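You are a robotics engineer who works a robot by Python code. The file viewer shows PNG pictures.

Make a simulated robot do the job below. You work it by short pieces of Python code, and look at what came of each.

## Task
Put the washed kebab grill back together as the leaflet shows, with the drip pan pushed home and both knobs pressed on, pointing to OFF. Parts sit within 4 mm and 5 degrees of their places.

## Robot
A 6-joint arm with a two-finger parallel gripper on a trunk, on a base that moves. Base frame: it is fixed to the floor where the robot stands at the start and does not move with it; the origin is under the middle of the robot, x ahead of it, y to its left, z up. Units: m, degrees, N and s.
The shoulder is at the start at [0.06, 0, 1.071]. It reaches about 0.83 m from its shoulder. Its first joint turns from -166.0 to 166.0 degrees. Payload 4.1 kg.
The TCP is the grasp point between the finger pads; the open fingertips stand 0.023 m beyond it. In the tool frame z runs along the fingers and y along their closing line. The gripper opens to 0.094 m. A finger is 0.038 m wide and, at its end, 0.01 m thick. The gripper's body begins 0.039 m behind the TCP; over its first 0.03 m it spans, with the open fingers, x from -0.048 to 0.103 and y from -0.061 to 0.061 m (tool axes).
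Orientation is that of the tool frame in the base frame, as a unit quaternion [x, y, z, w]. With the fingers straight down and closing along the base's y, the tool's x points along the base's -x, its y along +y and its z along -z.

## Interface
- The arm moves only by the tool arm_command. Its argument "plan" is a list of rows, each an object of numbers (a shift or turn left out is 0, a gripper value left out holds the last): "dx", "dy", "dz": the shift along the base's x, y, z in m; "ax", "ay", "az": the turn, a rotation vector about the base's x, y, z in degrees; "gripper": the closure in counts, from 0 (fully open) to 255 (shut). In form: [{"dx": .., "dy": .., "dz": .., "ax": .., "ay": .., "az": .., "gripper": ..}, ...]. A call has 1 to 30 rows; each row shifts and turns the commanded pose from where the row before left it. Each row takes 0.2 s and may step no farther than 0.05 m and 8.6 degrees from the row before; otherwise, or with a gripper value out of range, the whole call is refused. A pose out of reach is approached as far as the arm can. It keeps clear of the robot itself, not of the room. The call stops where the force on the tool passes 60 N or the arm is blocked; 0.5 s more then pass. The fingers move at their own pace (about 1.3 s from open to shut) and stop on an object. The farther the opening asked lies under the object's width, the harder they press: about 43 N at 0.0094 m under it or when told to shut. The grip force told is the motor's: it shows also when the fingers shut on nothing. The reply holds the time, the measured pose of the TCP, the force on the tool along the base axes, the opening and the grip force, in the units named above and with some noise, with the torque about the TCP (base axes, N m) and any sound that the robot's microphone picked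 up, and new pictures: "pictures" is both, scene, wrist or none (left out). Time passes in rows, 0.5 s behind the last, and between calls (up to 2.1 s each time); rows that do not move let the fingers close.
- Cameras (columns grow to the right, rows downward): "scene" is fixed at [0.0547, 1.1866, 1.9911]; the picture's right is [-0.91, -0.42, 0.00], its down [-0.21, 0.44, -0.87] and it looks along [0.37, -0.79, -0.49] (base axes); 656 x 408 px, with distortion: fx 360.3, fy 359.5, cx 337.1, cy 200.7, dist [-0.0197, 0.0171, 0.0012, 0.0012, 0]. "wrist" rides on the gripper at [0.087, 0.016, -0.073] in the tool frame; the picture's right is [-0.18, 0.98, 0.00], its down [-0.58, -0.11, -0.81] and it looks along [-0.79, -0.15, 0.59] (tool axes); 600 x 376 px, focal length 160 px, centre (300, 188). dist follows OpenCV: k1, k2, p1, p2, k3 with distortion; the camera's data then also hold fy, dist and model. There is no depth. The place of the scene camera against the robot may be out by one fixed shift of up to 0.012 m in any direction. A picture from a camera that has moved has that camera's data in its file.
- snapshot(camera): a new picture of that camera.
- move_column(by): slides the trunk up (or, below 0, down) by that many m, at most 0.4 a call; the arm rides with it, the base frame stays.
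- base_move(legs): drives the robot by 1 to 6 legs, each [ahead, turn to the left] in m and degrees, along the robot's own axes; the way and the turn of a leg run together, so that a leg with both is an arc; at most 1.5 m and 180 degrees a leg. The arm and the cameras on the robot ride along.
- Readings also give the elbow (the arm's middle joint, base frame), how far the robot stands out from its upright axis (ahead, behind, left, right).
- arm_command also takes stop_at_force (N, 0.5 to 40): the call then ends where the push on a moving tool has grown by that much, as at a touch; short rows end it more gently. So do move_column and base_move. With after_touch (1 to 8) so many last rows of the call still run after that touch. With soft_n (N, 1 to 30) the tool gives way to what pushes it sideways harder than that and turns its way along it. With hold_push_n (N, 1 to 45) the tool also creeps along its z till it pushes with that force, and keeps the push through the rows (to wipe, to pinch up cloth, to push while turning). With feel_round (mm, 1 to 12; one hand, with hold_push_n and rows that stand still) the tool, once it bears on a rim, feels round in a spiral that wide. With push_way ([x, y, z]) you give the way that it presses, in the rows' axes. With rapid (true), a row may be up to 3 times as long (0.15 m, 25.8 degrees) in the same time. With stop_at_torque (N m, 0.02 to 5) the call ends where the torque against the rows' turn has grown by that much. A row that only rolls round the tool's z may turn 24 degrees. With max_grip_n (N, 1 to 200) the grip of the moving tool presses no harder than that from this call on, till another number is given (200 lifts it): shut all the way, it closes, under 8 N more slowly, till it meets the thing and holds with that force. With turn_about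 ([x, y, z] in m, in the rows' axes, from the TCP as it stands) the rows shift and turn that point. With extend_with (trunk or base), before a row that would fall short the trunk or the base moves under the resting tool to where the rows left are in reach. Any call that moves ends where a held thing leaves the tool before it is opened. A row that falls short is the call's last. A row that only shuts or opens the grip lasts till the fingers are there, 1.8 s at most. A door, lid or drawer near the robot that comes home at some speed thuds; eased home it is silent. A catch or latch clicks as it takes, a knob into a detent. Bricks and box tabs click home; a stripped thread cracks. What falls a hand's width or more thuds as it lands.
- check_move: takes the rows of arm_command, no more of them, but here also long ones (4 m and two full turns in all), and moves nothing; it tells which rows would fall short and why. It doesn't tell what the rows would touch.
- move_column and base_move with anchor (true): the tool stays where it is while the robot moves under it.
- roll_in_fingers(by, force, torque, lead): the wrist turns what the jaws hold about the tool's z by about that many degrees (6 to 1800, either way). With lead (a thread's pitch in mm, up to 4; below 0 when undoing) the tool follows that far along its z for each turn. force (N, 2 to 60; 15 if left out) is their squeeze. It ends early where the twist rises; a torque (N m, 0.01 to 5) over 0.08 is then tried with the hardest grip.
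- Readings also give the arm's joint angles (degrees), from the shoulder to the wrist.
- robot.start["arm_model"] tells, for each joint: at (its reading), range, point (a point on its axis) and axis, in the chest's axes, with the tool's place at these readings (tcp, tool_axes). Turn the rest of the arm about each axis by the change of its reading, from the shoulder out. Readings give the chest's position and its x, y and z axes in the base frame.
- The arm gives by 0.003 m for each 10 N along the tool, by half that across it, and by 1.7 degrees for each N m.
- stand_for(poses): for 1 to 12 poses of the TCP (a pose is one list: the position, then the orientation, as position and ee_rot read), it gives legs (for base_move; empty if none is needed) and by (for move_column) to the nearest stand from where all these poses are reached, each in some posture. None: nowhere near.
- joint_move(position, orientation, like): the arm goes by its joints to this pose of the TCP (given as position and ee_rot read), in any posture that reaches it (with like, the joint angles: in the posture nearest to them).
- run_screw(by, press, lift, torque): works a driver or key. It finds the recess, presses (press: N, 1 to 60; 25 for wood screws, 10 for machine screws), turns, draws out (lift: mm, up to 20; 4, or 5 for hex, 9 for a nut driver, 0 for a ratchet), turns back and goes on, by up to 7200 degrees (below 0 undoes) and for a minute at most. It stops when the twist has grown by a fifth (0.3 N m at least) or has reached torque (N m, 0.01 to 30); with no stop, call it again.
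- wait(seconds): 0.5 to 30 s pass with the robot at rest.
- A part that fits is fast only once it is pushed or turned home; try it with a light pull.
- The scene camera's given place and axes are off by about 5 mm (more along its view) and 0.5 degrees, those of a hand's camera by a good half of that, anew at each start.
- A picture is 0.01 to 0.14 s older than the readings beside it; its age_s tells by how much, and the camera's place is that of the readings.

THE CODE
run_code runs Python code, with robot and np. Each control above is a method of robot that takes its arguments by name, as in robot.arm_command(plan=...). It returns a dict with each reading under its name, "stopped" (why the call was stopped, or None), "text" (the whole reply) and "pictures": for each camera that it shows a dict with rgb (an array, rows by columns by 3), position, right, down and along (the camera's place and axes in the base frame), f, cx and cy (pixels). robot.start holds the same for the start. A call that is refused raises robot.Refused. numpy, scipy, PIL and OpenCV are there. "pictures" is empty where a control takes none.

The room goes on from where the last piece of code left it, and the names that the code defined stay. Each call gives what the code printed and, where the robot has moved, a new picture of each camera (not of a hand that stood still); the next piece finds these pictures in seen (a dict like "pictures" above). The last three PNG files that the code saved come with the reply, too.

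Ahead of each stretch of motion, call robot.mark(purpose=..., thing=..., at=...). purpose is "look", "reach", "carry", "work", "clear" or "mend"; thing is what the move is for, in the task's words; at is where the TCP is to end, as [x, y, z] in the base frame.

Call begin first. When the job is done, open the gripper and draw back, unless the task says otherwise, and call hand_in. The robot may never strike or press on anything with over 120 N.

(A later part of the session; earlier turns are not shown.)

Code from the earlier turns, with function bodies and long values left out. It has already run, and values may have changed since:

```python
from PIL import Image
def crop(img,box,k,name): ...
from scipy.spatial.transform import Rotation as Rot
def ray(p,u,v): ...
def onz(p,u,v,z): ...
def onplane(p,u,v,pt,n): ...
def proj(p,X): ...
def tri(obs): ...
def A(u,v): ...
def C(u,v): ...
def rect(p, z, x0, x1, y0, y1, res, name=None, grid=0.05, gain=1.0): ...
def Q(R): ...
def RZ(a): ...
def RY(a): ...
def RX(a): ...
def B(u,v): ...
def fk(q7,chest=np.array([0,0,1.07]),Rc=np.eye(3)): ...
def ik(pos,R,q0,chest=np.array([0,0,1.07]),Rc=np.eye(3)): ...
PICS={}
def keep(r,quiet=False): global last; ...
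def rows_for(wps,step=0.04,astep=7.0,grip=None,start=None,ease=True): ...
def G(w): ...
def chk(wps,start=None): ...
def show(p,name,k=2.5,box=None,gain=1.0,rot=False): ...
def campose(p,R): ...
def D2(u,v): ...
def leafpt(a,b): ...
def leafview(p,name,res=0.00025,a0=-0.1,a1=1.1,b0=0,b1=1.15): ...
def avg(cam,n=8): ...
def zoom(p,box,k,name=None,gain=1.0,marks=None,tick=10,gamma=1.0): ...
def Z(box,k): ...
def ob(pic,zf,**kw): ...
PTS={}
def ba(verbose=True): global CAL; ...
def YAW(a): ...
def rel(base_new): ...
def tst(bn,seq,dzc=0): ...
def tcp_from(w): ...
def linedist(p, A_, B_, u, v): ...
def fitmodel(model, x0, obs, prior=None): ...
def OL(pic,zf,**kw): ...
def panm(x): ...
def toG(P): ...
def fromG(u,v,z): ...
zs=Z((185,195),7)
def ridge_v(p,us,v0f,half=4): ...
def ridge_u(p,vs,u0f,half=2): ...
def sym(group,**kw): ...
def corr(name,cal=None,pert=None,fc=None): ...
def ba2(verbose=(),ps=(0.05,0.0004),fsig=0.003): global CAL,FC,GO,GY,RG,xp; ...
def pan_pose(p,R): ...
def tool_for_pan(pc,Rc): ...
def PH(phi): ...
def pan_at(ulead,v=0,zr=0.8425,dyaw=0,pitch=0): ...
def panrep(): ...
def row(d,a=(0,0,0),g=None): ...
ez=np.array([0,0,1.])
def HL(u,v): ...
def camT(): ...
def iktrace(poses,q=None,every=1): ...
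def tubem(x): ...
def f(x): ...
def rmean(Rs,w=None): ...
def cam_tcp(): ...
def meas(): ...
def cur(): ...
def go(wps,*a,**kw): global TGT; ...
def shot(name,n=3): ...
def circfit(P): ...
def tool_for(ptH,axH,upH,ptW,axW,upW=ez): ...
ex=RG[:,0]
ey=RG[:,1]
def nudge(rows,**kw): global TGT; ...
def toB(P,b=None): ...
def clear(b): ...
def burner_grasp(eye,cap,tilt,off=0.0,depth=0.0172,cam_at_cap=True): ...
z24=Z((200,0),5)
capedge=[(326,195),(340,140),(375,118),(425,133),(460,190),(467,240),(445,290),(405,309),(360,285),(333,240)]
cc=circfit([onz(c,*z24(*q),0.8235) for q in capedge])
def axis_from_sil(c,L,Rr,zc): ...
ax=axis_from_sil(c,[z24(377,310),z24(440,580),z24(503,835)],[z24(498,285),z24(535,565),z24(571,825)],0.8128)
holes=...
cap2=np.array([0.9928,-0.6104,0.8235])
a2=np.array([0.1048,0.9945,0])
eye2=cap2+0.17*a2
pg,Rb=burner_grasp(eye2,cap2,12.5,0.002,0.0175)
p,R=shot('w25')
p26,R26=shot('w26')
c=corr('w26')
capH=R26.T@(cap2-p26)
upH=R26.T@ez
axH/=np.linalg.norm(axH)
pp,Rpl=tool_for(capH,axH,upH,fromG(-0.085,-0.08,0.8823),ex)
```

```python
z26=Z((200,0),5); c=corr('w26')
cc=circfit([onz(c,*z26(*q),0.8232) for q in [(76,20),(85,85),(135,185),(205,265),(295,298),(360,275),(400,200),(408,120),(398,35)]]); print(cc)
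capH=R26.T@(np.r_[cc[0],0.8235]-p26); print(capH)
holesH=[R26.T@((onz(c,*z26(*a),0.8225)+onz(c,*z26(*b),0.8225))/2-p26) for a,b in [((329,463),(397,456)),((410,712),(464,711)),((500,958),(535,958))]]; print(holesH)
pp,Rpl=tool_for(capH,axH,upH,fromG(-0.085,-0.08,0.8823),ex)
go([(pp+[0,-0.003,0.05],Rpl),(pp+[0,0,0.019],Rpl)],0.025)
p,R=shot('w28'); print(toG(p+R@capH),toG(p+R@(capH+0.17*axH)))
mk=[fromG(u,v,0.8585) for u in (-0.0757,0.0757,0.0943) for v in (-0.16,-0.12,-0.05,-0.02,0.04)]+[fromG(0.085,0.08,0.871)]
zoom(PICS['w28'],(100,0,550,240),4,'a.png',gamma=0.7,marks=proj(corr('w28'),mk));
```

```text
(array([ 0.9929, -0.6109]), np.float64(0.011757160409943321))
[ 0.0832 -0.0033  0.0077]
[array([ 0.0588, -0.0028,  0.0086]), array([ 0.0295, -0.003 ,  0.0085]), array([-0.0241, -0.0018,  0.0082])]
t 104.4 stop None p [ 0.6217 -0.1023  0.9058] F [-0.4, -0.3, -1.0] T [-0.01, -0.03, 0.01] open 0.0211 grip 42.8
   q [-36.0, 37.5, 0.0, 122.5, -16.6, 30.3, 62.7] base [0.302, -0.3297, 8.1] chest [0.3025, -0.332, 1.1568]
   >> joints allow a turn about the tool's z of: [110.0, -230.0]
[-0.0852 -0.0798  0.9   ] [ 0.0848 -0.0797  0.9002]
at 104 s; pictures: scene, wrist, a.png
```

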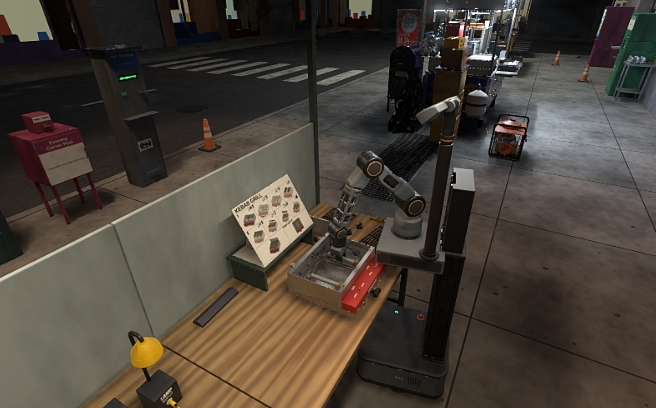

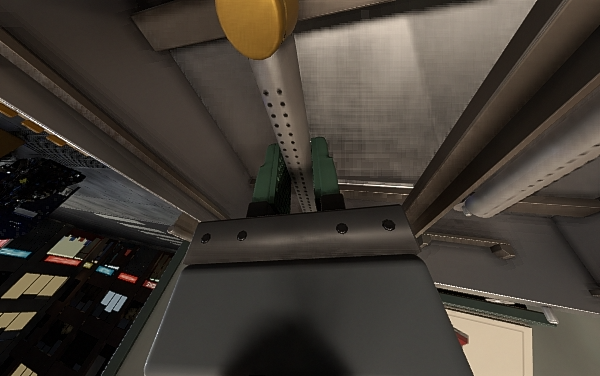

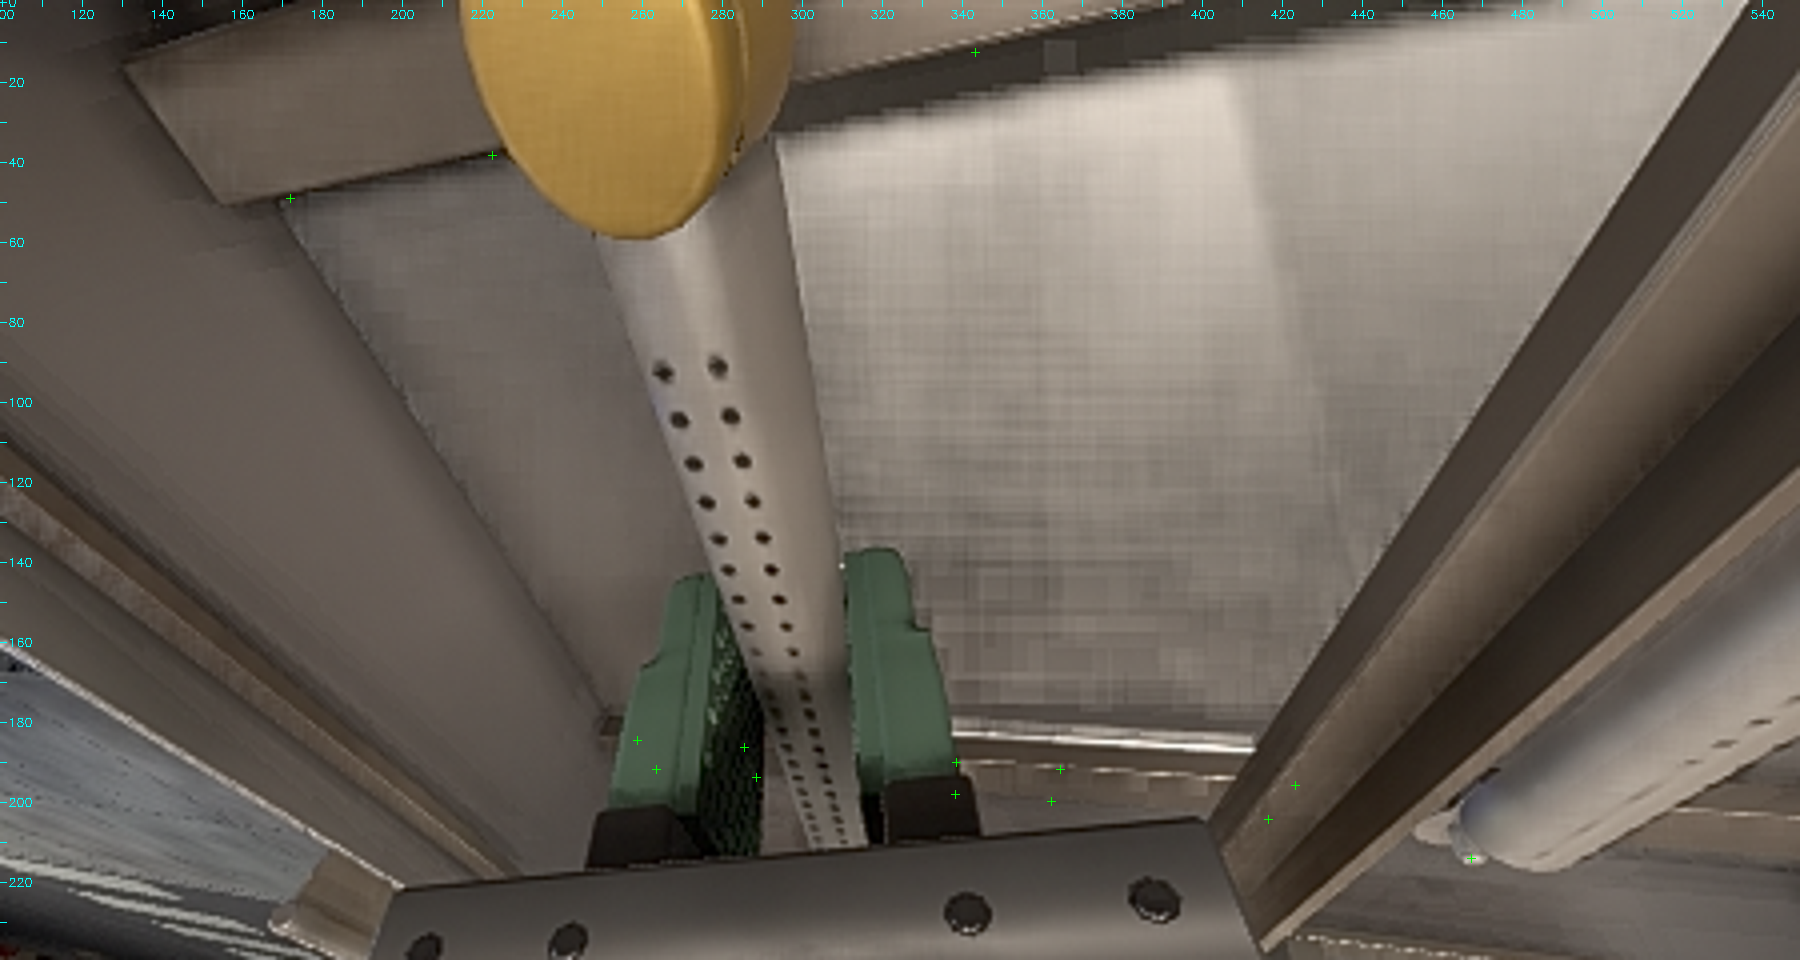

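```python
nudge([row(-0.0004*ex-0.002*ez)]+[row(-0.004*ez)]*6,stop_at_force=6)
p,R=shot('w29'); print(toG(p+R@capH),toG(p+R@(capH+0.17*axH)))
```

```text
t 106.4 stop stopped in row 7: the force on the tool changed by as much as was asked; the commanded pose now lies on the row's line, as far along as the tool got p [ 0.6241 -0.1016  0.888 ] F [-1.1, -0.3, -1.7] T [0.02, 0.01, 0.04] open 0.0211 grip 43.3
   q [-35.9, 40.6, 0.0, 121.4, -17.7, 28.3, 63.9] base [0.302, -0.3297, 8.1] chest [0.3025, -0.332, 1.1567]
   >> joints allow a turn about the tool's z of: [110.0, -230.0] | stopped in row 7: the force on the tool changed by as much as was asked; the commanded pose now lies on the row's line, as far along as the tool got
[-0.0839 -0.0796  0.8813] [ 0.0861 -0.0795  0.8813]
at 106 s; pictures: scene, wrist
```

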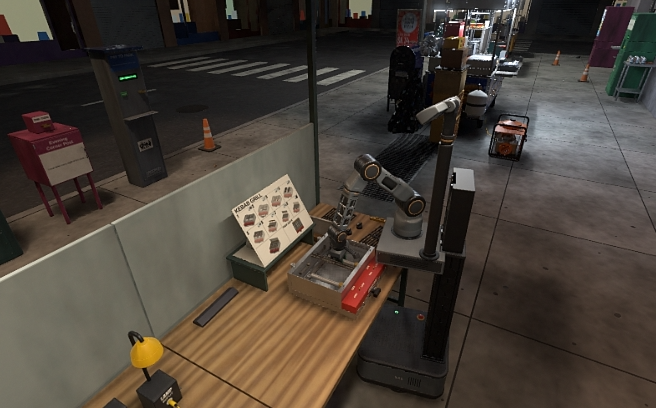

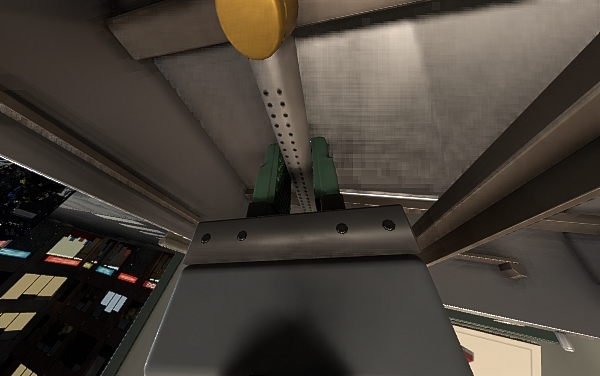

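```python
robot.mark(purpose="work",thing="burner",at=cur()[0].tolist())
nudge([row(-0.003*ez),row(-0.002*ez),row(0*ez),row(0*ez)])
robot.mark(purpose="clear",thing="burner",at=[0.64,-0.22,1.01])
nudge([row(0.004*ez,g=G(0.04)),row(0*ez),row(0*ez)])
p,R=cur()
go([(p+[0,0,0.07],R),([0.635,-0.16,1.005],YAW(-3.4)),([0.64,-0.225,1.01],YAW(-3.4))],0.035,grip=None)
shot('w30')
robot.mark(purpose="reach",thing="heat tent",at=[0.542,-0.26,0.825])
keep(robot.base_move(legs=[[-0.17,0]]))
shot('w31')
zoom(PICS['w30'],(250,0,600,220),4,'a.png',gamma=0.8)
zoom(PICS['w31'],(200,0,500,220),5,'b.png',gamma=0.7)
zoom(PICS['w10'],(15,0,255,215),5,'c.png',gamma=0.6);
```

```text
t 107.3 stop None p [ 0.6241 -0.1016  0.8877] F [-0.5, -1.2, 12.0] T [0.0, 0.19, -0.09] open 0.0211 grip 43.6
   q [-35.9, 40.8, 0.0, 121.2, -17.6, 28.4, 63.9] base [0.302, -0.3297, 8.1] chest [0.3019, -0.3324, 1.1569]
   >> mean force: [-0.79, -0.97, 12.25] | joints allow a turn about the tool's z of: [110.0, -230.0]
t 108.0 stop None p [ 0.6235 -0.1025  0.8865] F [-0.8, 0.4, 0.7] T [-0.01, -0.04, -0.01] open 0.0399 grip 0.0
   q [-35.9, 40.9, 0.0, 121.3, -17.7, 28.2, 64.0] base [0.3021, -0.3297, 8.1] chest [0.3025, -0.332, 1.1566]
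   >> mean force: [0.01, -0.57, 1.41] | joints allow a turn about the tool's z of: [110.0, -230.0]
t 110.0 stop None p [ 0.6406 -0.2257  1.0101] F [-0.3, -0.4, -0.5] T [-0.04, 0.01, -0.02] open 0.0399 grip 0.0
   q [-10.9, 10.5, 0.0, 138.8, -0.1, 30.7, 22.5] base [0.302, -0.3297, 8.1] chest [0.3024, -0.3321, 1.1568]
   >> joints allow a turn about the tool's z of: [150.0, -190.0]
t 111.9 stop None p [ 0.4701 -0.25    1.0088] F [0.0, 0.1, 0.3] T [0.02, -0.03, -0.02] open 0.0399 grip 0.0
   q [-11.0, 10.5, 0.0, 138.8, -0.4, 30.7, 23.0] base [0.1316, -0.3578, 8.3] chest [0.131, -0.3574, 1.1558]
at 112 s; pictures: scene, wrist, a.png, b.png, c.png
```

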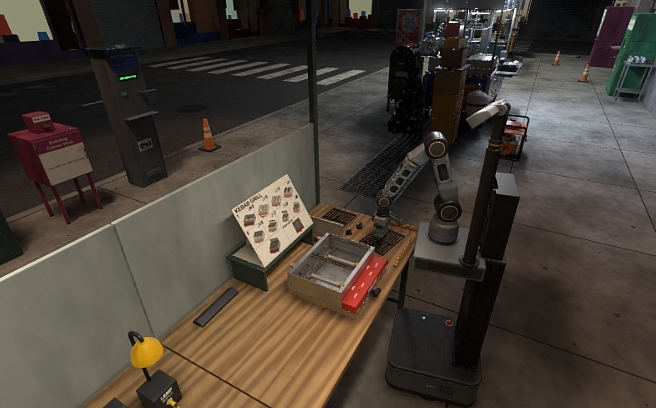

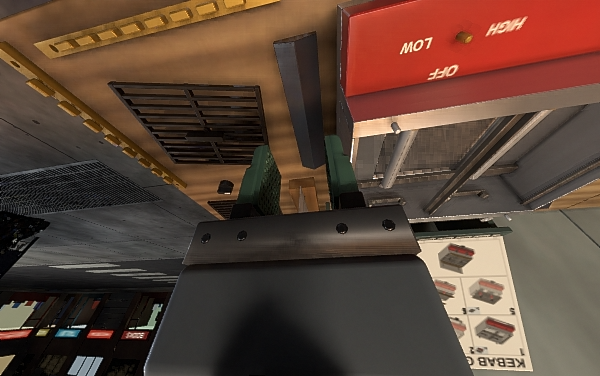

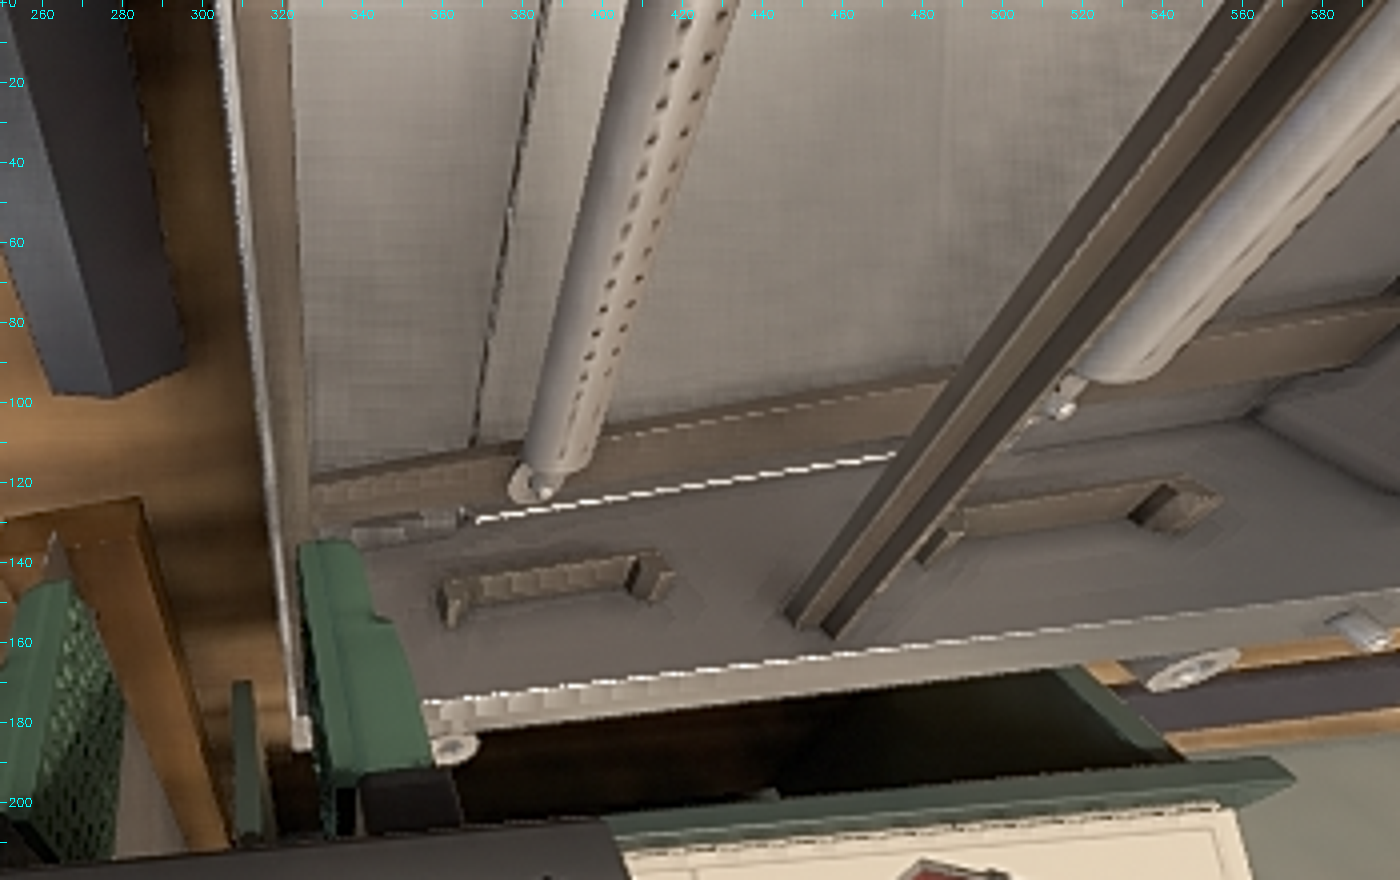

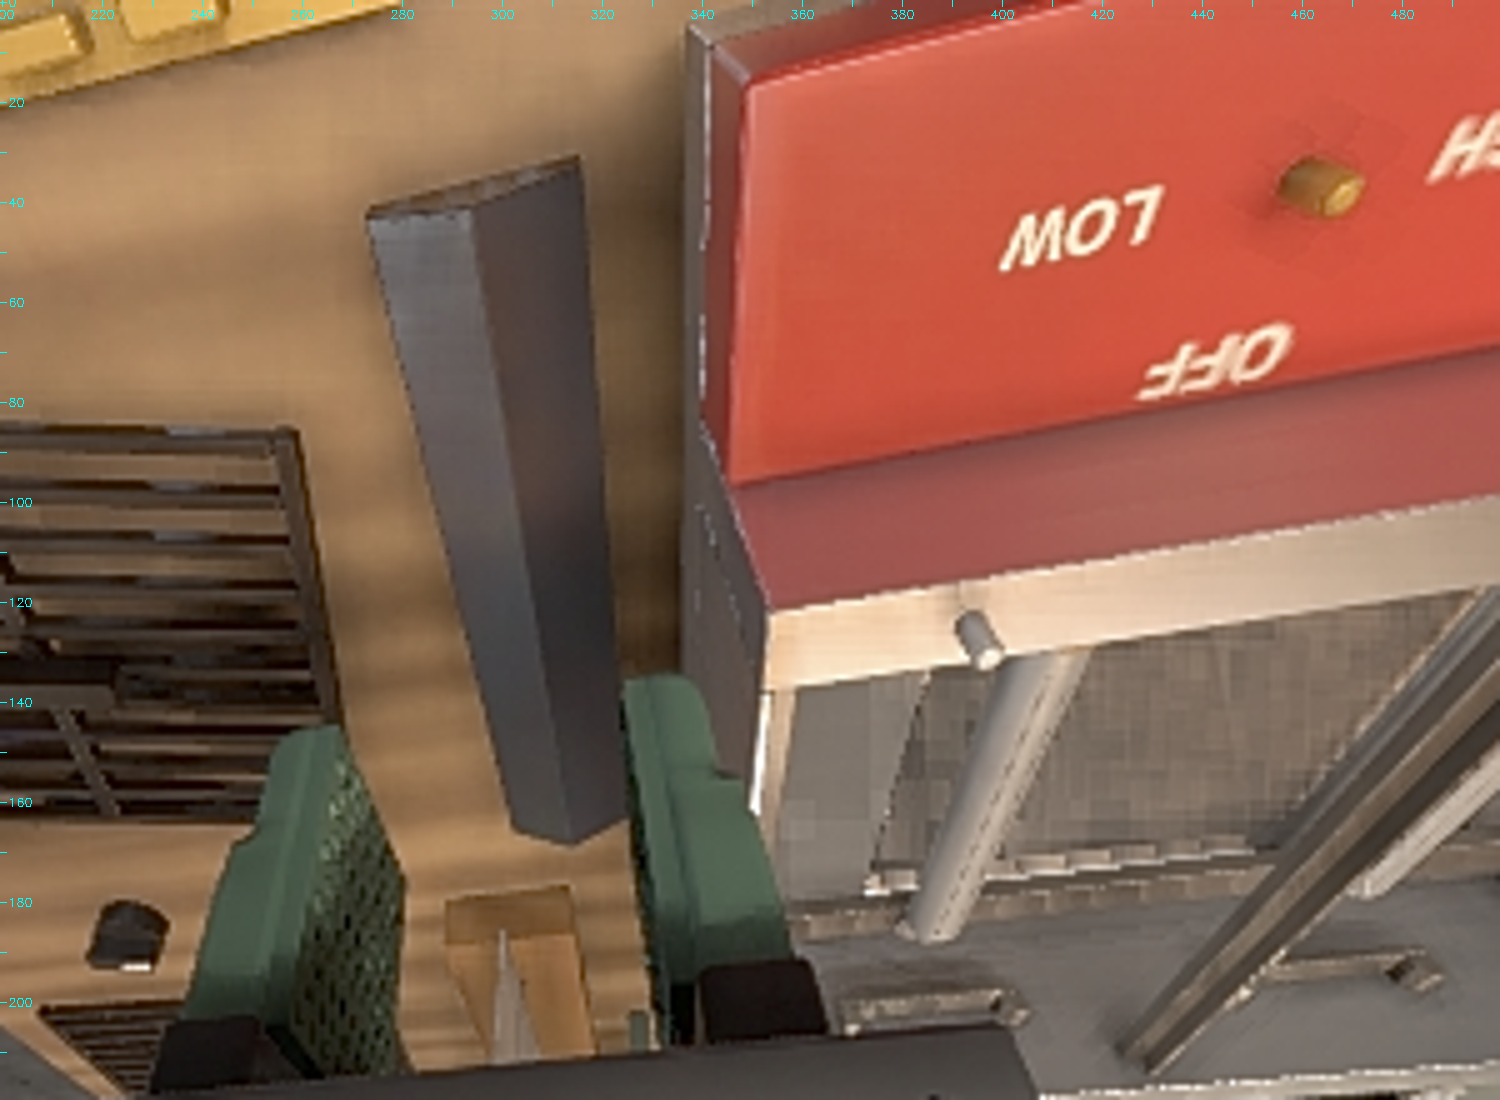

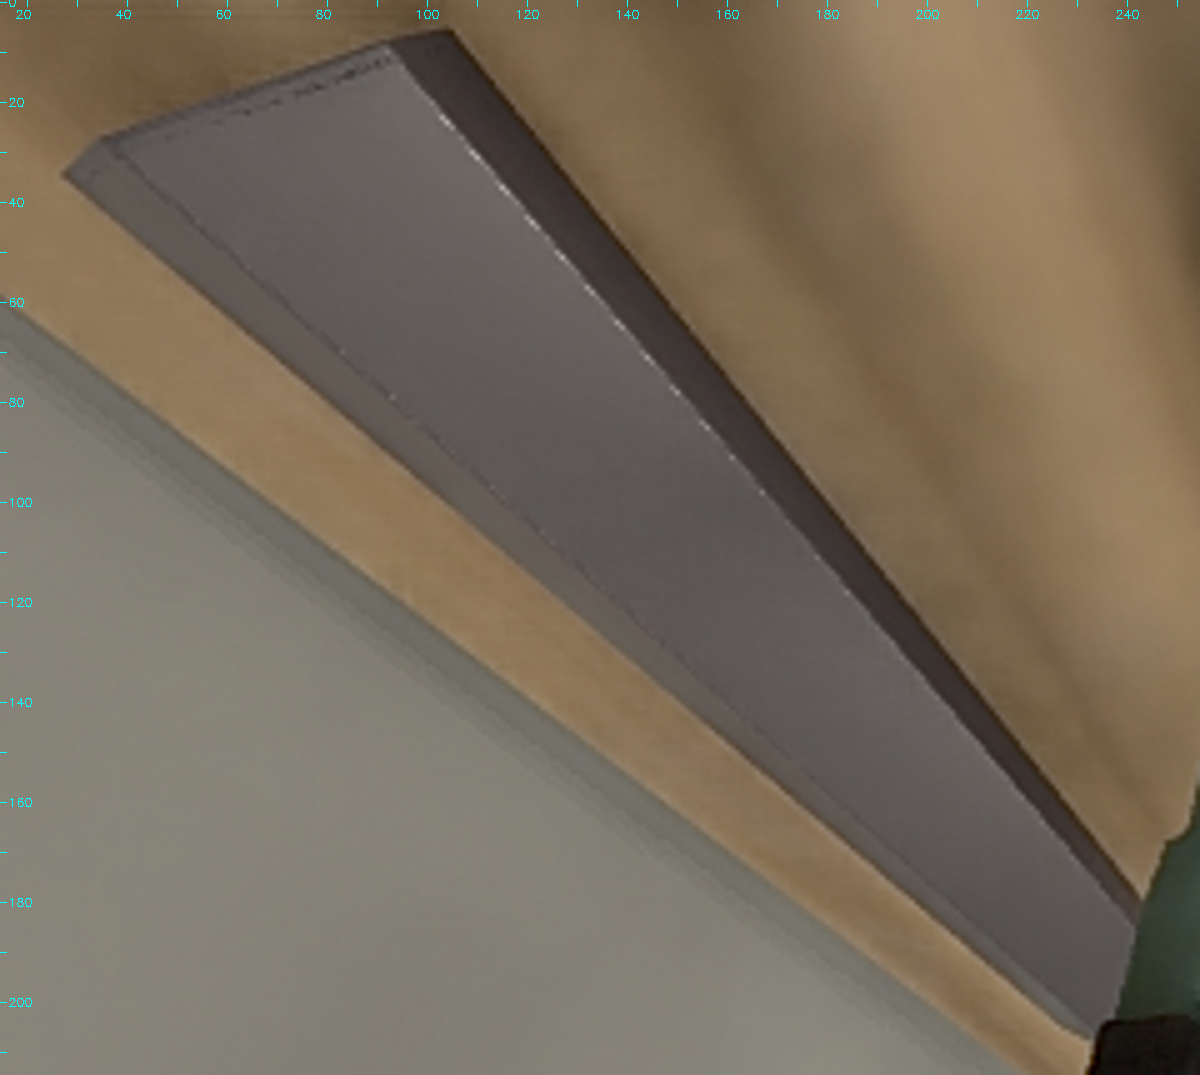

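```python
def tentpts(cx,cy,a,L,W,hs,hr,z0=0.80,pre=''):
    R=RZ(np.degrees(a)); P=lambda u,v,z:np.array([cx,cy,z0+z])+R@[u*L/2,v*W/2,0]
    m={}
    for e,su in (('n',-1),('f',1)):
        m[pre+e+'r']=P(su,0,hr)
        for s,sv in (('L',1),('R',-1)):
            m[pre+e+'s'+s]=P(su,sv,hs); m[pre+e+'b'+s]=P(su,sv,0)
    m[pre+'ridge']=(P(-1,0,hr),P(1,0,hr))
    for s,sv in (('L',1),('R',-1)):
        m[pre+'s'+s]=(P(-1,sv,hs),P(1,sv,hs)); m[pre+'b'+s]=(P(-1,sv,0),P(1,sv,0))
    return m
def tm(x):
    m=tentpts(*x[:3],*x[6:10],x[10],pre='A'); m.update(tentpts(*x[3:6],*x[6:10],x[10],pre='B')); return m
o=OL('w31',Z((200,0),5),AnsR=[(366,218)],Anr=[(470,211)],AnsL=[(582,165)],AnbR=[(370,207)],AnbL=[(579,154)],AfsR=[(514,829)],Afr=[(573,846)],AsL=[(610,550)])
o+=OL('w30',Z((250,0),4),AfsR=[(51,393)],Afr=[(113,398)],AfsL=[(186,368)],AsL=[(128,10)],Aridge=[(5,45)])
# far tent: its own x runs along +y, so its left side faces the robot
o+=OL('w10',Z((15,0),5),BnbL=[(452,30)],BnsL=[(385,44)],Bnr=[(103,138)],BnsR=[(62,175)],BbL=[(800,465),(1140,890)],BsL=[(700,418),(1130,920)],Bridge=[(400,405),(800,775)],BsR=[(400,458),(900,888)])
o+=OL('w2',Z((180,0),5),BfbL=[(1453,655)],Bfr=[(1437,715)])+OL('S0',zs,BfbL=[(122,924)],BfbR=[(55,893)])
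xt=fitmodel(tm,[0.542,-0.255,-0.06,1.025,0.345,1.52,0.23,0.056,0.01,0.025,0.80],o,prior=[(10,0.80,0.001)])
print(np.degrees(xt[2]),np.degrees(xt[5]),toG([xt[0],xt[1],0]))
a=zoom(PICS['w21'],(410,0,490,65),11,gamma=0.7); b=zoom(PICS['w30'],(350,125,430,165),11,gamma=0.7)
Image.fromarray(np.vstack([a,b])).save('a.png')
```

```text
x [ 0.5454 -0.2562 -0.0626  1.027   0.3465  1.5438  0.2302  0.055   0.011   0.0256  0.7996] 
sd [0.0003 0.0003 0.0023 0.0007 0.0002 0.0021 0.0005 0.0004 0.0004 0.0004 0.0007] 
res [ 0.1 -0.1  0.1 -0.5 -0.2  0.4  0.1 -0.2 -0.1  0.5 -0.4  0.8 -0.6  0.6 -0.5  0.4 -0.2  0.7 -0.1 -0.  -0.3 -1.7  3.4  0.  -0.2  0.3 -0.2 -0.1  0.2
 -0.1  0.1 -0.2 -0.4  0.7 -0.  -0.2  1.3 -0.9 -0.3  0.2 -0.2 -0.3 -0.1  0.1  0.4 -0.1  0.2 -0.2]
-3.585538629643702 88.45236538517354 [-0.0701 -0.2323  0.    ]
at 112 s; pictures: a.png
```

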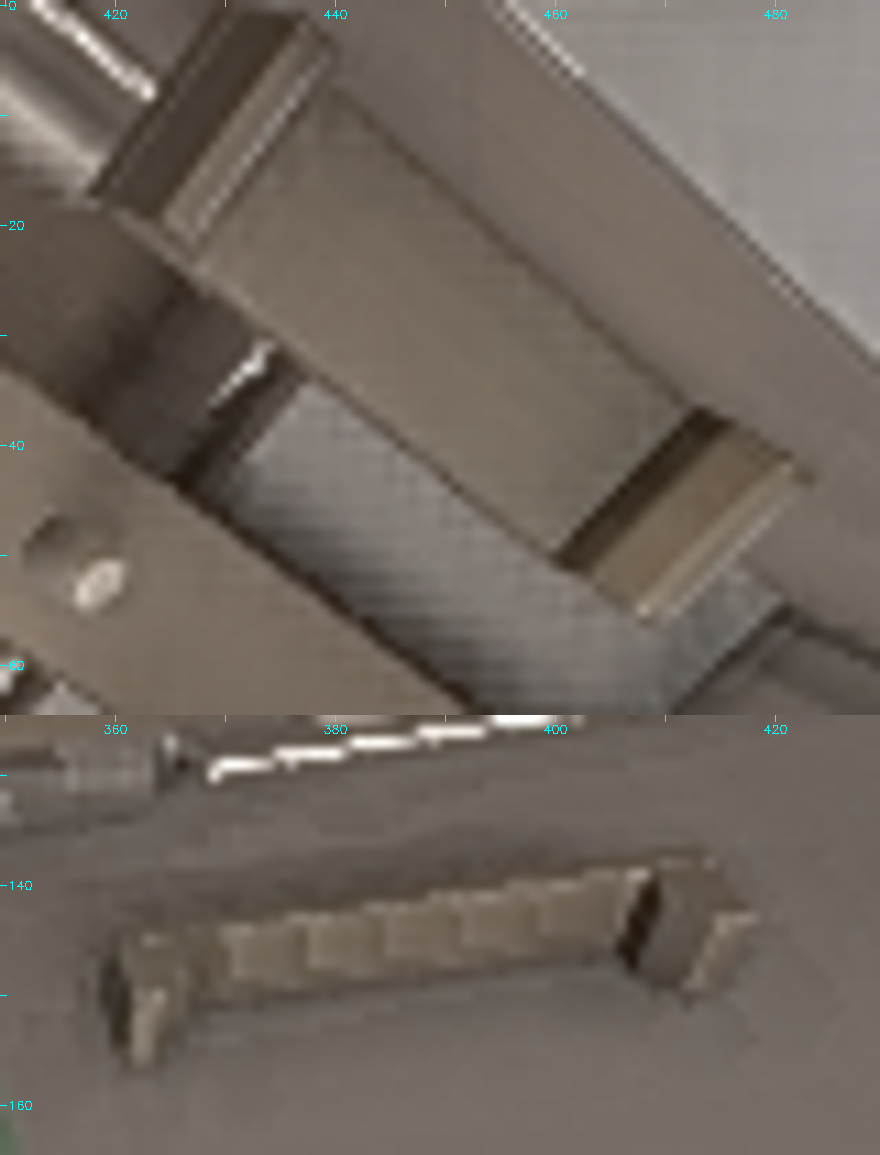

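```python
za=Z((410,0),11); zb=lambda u,v:Z((350,125),11)(u,v-715)
W_=fromG(0.1175,0,0)
print('crease',[toG(onplane(corr('w21'),*za(*q),W_,ex)).round(4) for q in [(345,95),(693,405),(815,475),(735,425)]],[toG(onplane(corr('w30'),*zb(*q),W_,ex)).round(4) for q in [(200,1005),(615,958),(145,1065),(700,998)]])
print('shelf front',[toG(onz(corr('w21'),*za(*q),0.886)).round(4) for q in [(240,305),(553,558)]])
print('inner wall',[toG(onz(corr('w30'),*Z((250,0),4)(*q),0.935)).round(4) for q in [(450,701),(1000,637)]],[toG(onz(corr('w31'),*Z((200,0),5)(*q),0.935)).round(4) for q in [(800,687),(1400,598)]])
Rt=YAW(-3.6)
tc=np.array([xt[0],xt[1],0]); pgt=tc-ey*0.006+[0,0,0.8245]
go([(pgt+[-0.01,0,0.16],Rt),(pgt+[0,0,0.11],Rt),(pgt+[0,0,0.03],Rt)],0.03,grip=G(0.076))
p,R=shot('w32'); print(toG(p))
m=tm(xt)
zoom(PICS['w32'],(180,0,460,230),5,'a.png',gamma=0.7,marks=proj(corr('w32'),[m['AsL'][0]*t+m['AsL'][1]*(1-t) for t in np.linspace(0,1,12)]+[m['AsR'][0]*t+m['AsR'][1]*(1-t) for t in np.linspace(0,1,12)]));
```

```text
crease [array([ 0.1175, -0.0617,  0.8759]), array([ 0.1175, -0.1165,  0.8775]), array([ 0.1175, -0.1237,  0.8901]), array([ 0.1175, -0.1176,  0.8832])] [array([ 0.1175, -0.1055,  0.8895]), array([ 0.1175, -0.0515,  0.8913]), array([ 0.1175, -0.1153,  0.8998]), array([ 0.1175, -0.0445,  0.901 ])]
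shelf front [array([ 0.1034, -0.0605,  0.886 ]), array([ 0.1036, -0.1101,  0.886 ])]
inner wall [array([ 0.1179, -0.1242,  0.935 ]), array([0.1181, 0.0433, 0.935 ])] [array([-0.1179, -0.1706,  0.935 ]), array([-0.1182, -0.057 ,  0.935 ])]
t 113.9 stop None p [ 0.5442 -0.2616  0.8544] F [0.2, -0.3, -0.2] T [-0.01, -0.05, -0.05] open 0.076 grip 0.2
   q [-5.4, 45.6, 0.0, 120.6, -0.5, 14.0, 18.0] base [0.1316, -0.3578, 8.3] chest [0.1308, -0.3575, 1.1558]
   >> joints allow a turn about the tool's z of: [150.0, -190.0]
[-0.0705 -0.2381  0.8546]
at 114 s; pictures: scene, wrist, a.png
```

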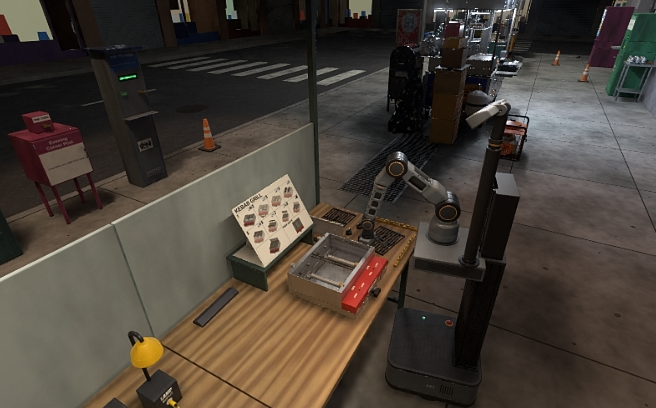

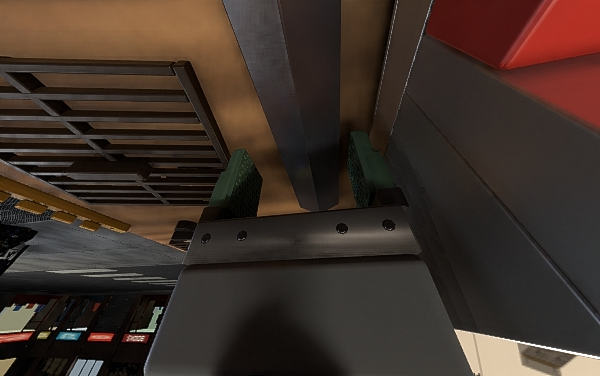

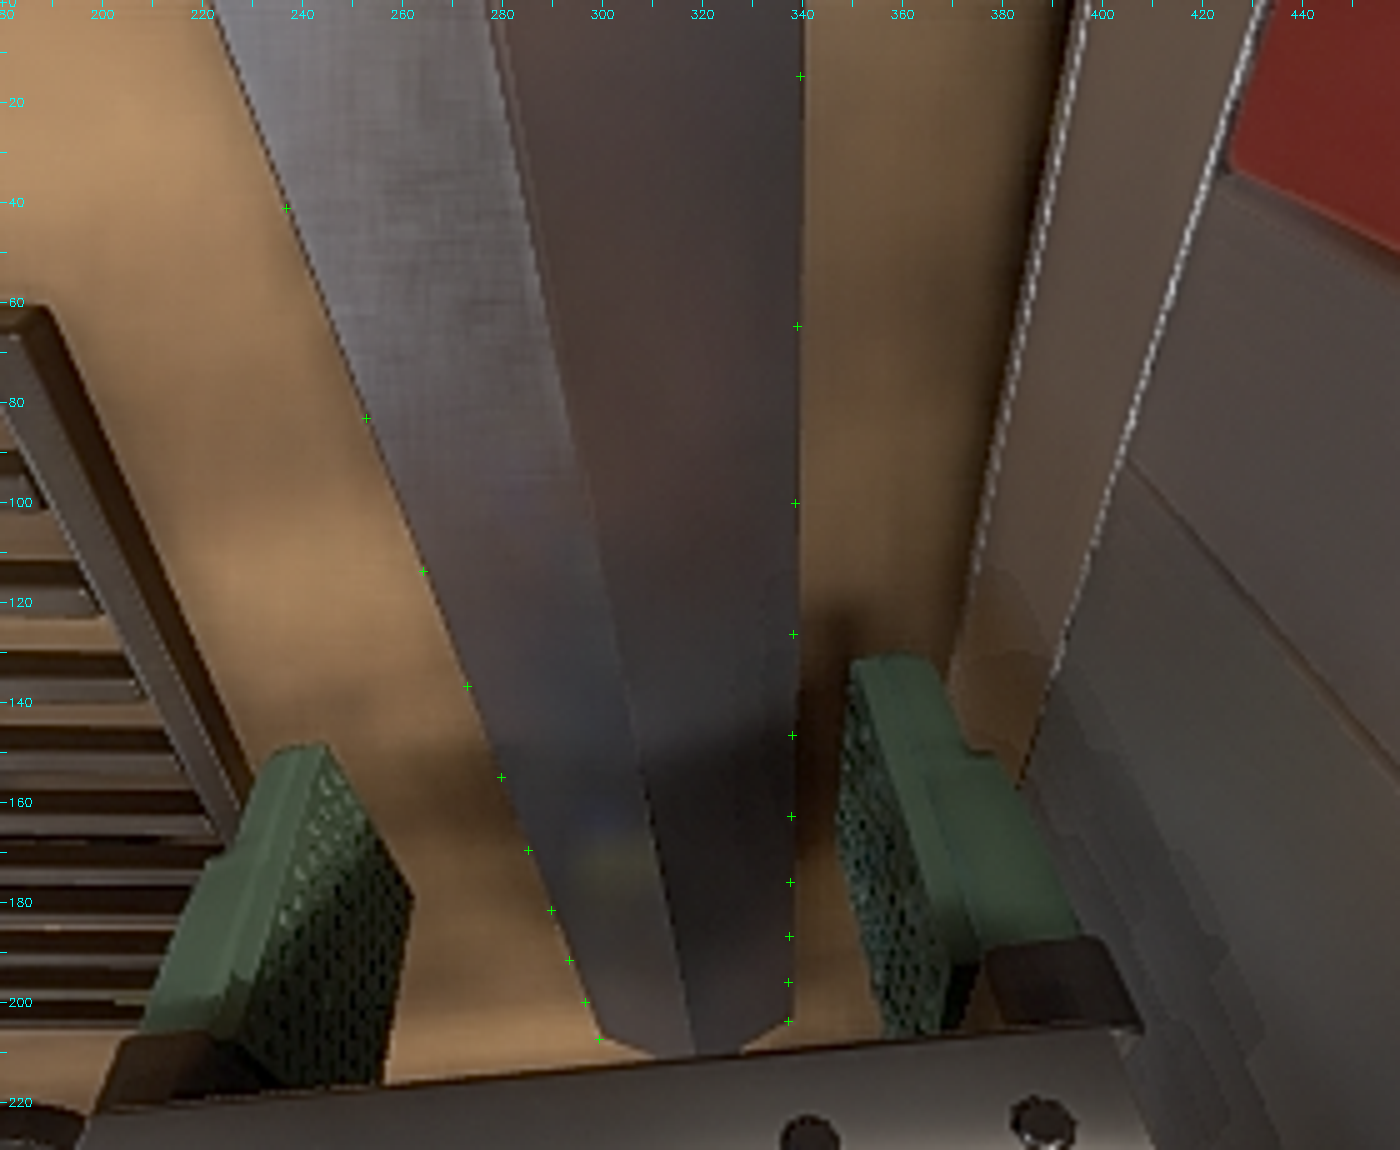

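```python
go([(pgt,Rt)],0.008,stop_at_force=4)
nudge([row([0,0,0],g=255)])
p33,R33=shot('w33'); print(toG(p33))
```

```text
t 115.5 stop None p [ 0.546  -0.2645  0.8243] F [0.2, 0.1, 0.2] T [-0.01, 0.01, 0.01] open 0.076 grip 0.0
   q [-5.2, 51.1, 0.0, 117.8, -0.6, 11.2, 17.9] base [0.1316, -0.3578, 8.3] chest [0.131, -0.3575, 1.1558]
   >> joints allow a turn about the tool's z of: [160.0, -190.0]
t 117.0 stop None p [ 0.545  -0.2635  0.824 ] F [-0.3, 0.5, 0.4] T [-0.03, -0.21, -0.06] open 0.0556 grip 42.5
   q [-5.3, 51.0, 0.0, 118.3, -0.3, 10.5, 17.7] base [0.1316, -0.3578, 8.3] chest [0.1309, -0.3574, 1.1558]
   >> mean force: [0.16, -0.14, 0.04] | joints allow a turn about the tool's z of: [160.0, -190.0]
[-0.0698 -0.2395  0.8241]
at 117 s; pictures: scene, wrist
```

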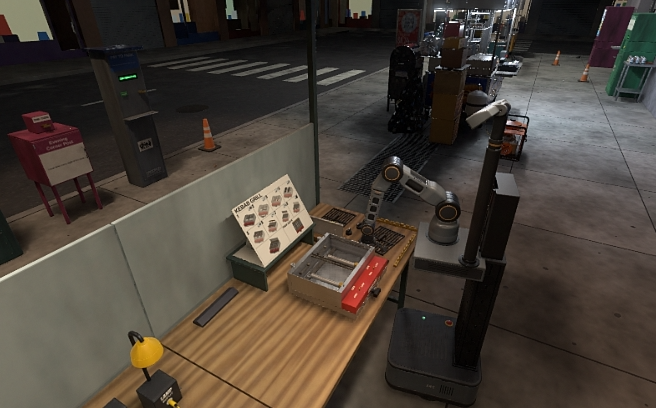

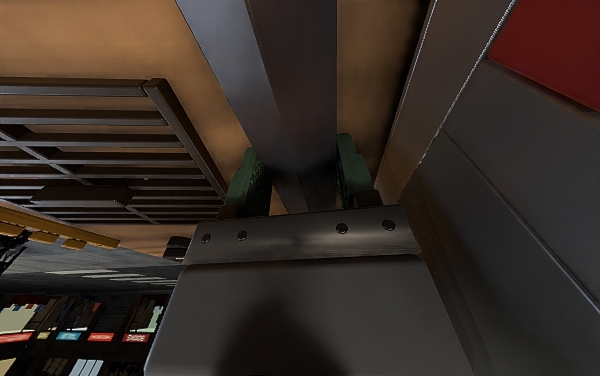

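```python
cT=np.array([xt[0],xt[1],0.80]); cT+=ey*((p33-cT)@ey)
tH=R33.T@(cT-p33); upH=R33.T@ez; axH=np.array([-1.,0,0]); axH-=upH*(axH@upH); axH/=np.linalg.norm(axH); print(tH,upH)
robot.mark(purpose="carry",thing="heat tent",at=fromG(0,-0.08,0.9145).tolist())
pp,Rpl=tool_for(tH,axH,upH,fromG(0,-0.08,0.945),ex)
go([(p33+[0,-0.003,0.12],R33),(p33+[0.015,0.025,0.172],R33),(pp+[-0.004,-0.015,0.025],Rpl),(pp,Rpl)],0.035)
p,R=shot('w34'); print(toG(p+R@tH),toG(p+R@(tH+0.115*axH)))
mk=[fromG(s*0.118,v,0.935) for s in (1,-1) for v in (-0.17,-0.14,-0.03,0.0,0.04,0.1)]+[fromG(0.085,0.08,0.871),fromG(0.1471,0.12,0.936)]
zoom(PICS['w34'],(100,0,550,240),4,'a.png',gamma=0.7,marks=proj(corr('w34'),mk));
```

```text
[0.0004 0.     0.0241] [-0.0017 -0.0011 -1.    ]
t 119.7 stop None p [ 0.6253 -0.1087  0.9691] F [0.2, 1.0, -2.7] T [-0.01, -0.01, -0.05] open 0.0556 grip 42.6
   q [-20.4, 42.0, 0.0, 94.4, 0.4, 43.5, 31.7] base [0.1316, -0.3578, 8.3] chest [0.1309, -0.3573, 1.1558]
   >> joints allow a turn about the tool's z of: [140.0, -200.0]
[ 0.0005 -0.0805  0.945 ] [ 0.1155 -0.0805  0.945 ]
at 120 s; pictures: scene, wrist, a.png
```

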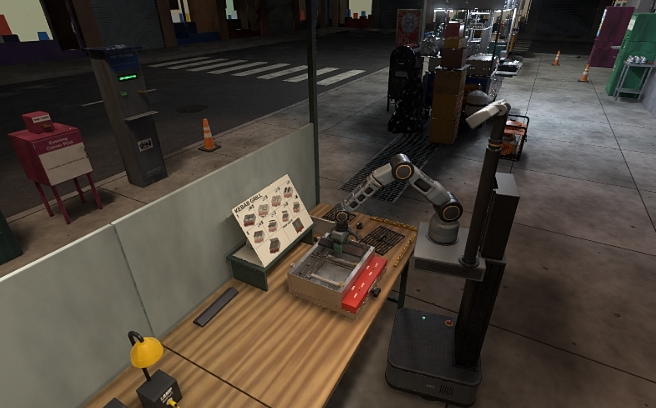

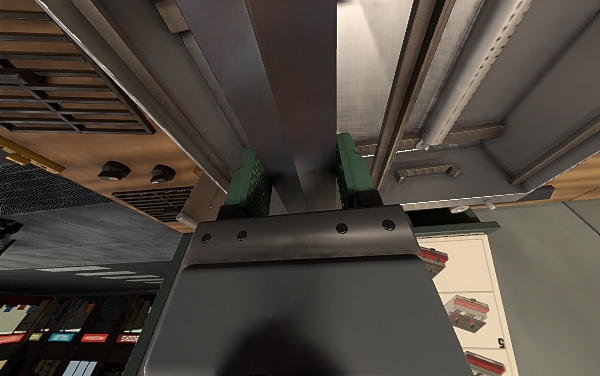

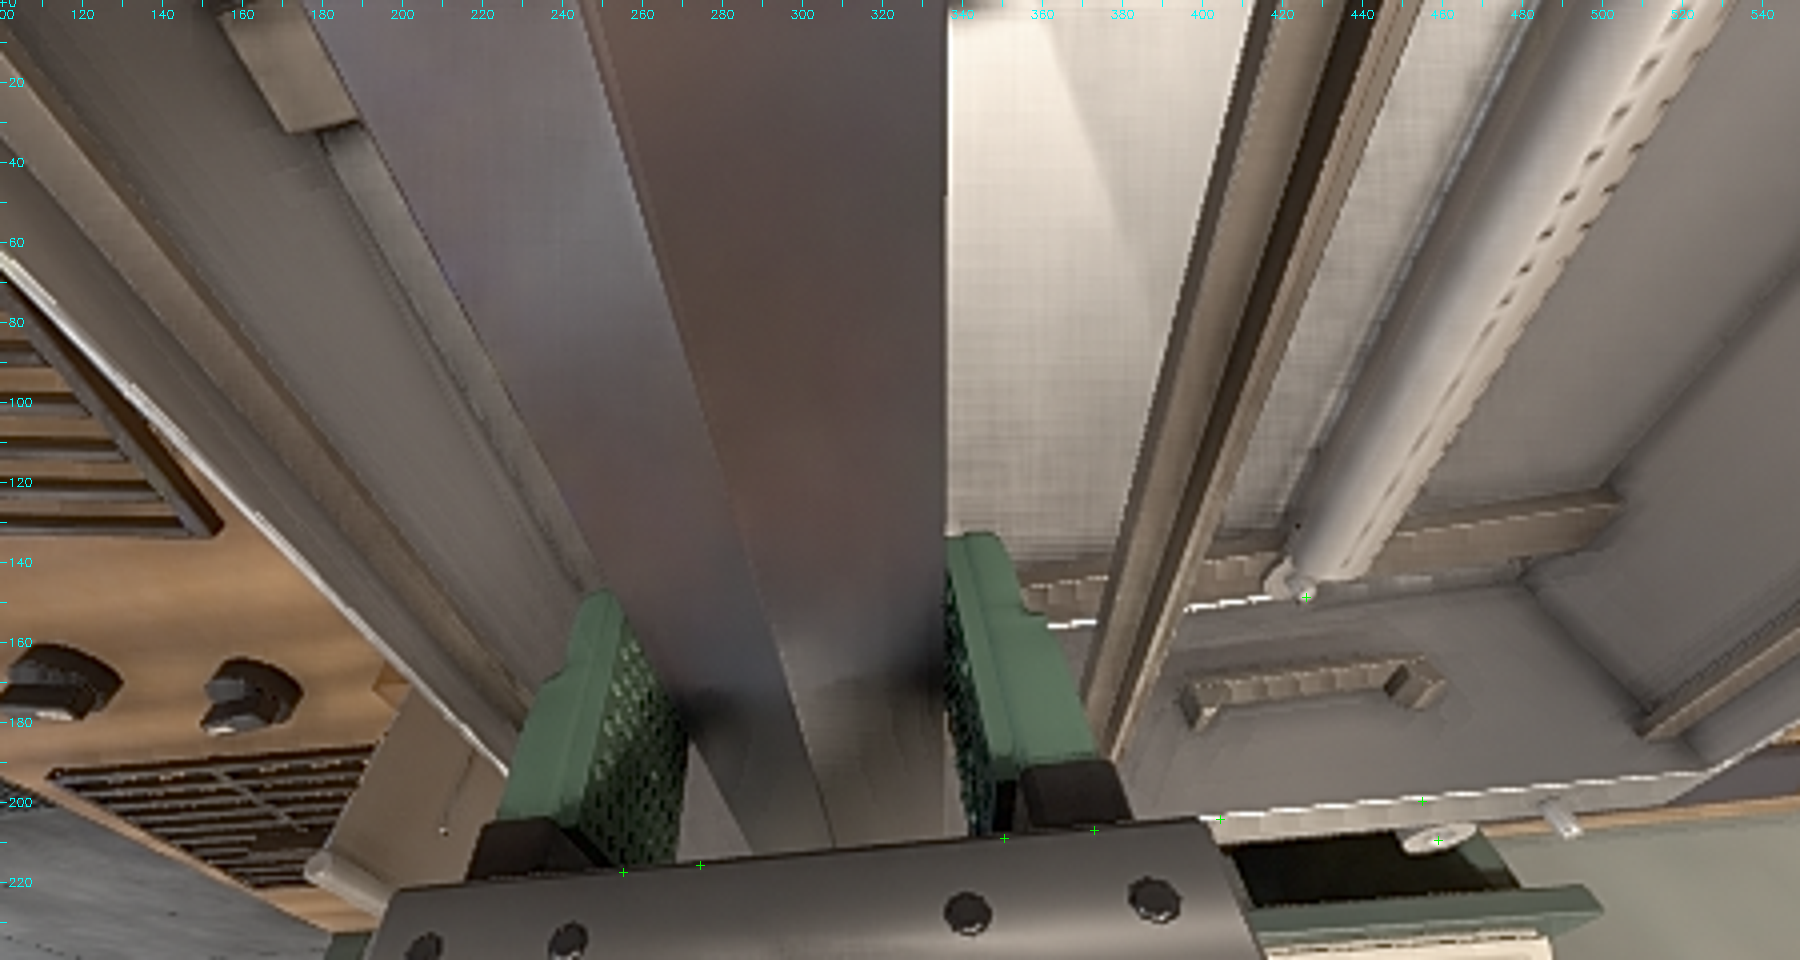

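```python
pe,_=tool_for(tH,axH,upH,fromG(0,-0.08,0.883),ex)
go([(pe,Rpl)],0.007,stop_at_force=4)
p,R=shot('w35'); print(toG(p+R@tH),toG(p+R@(tH+0.115*axH)))
```

```text
t 122.8 stop stopped in row 10: the force on the tool changed by as much as was asked; the commanded pose now lies on the row's line, as far along as the tool got p [ 0.6251 -0.1054  0.9143] F [-0.7, -0.5, -2.0] T [-0.01, -0.07, -0.08] open 0.0556 grip 42.6
   q [-20.8, 49.1, 0.0, 92.7, 0.2, 37.9, 32.4] base [0.1316, -0.3578, 8.3] chest [0.1309, -0.3574, 1.1557]
   >> joints allow a turn about the tool's z of: [140.0, -200.0] | stopped in row 10: the force on the tool changed by as much as was asked; the commanded pose now lies on the row's line, as far along as the tool got
[ 0.0005 -0.0776  0.8898] [ 0.1155 -0.0779  0.8898]
at 123 s; pictures: scene, wrist
```

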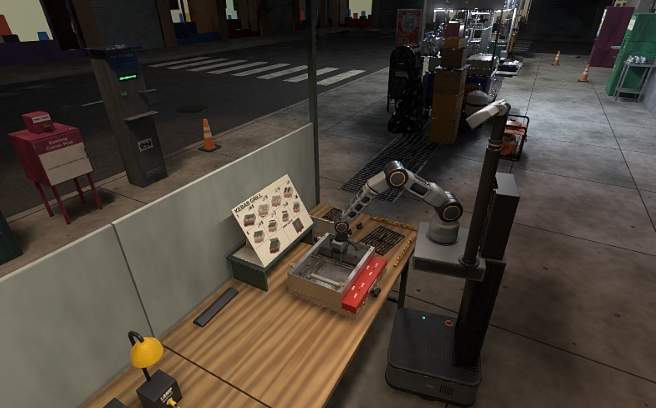

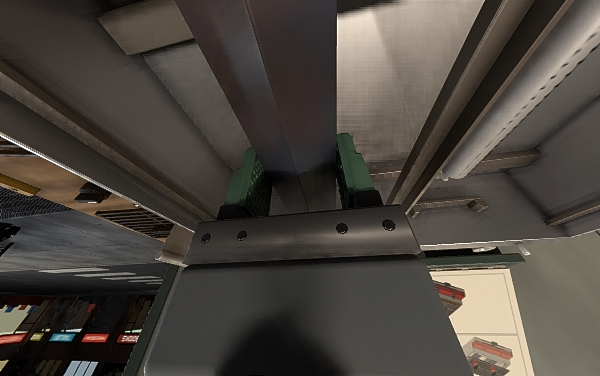

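```python
zoom(PICS['w35'],(380,130,560,260),8,'a.png',gamma=0.7,marks=proj(corr('w35'),[fromG(0.085,0.08,0.871),fromG(0.1471,0.12,0.936),PTS['pegBL'],PTS['inBL']]));
```

```text
at 123 s; pictures: a.png
```

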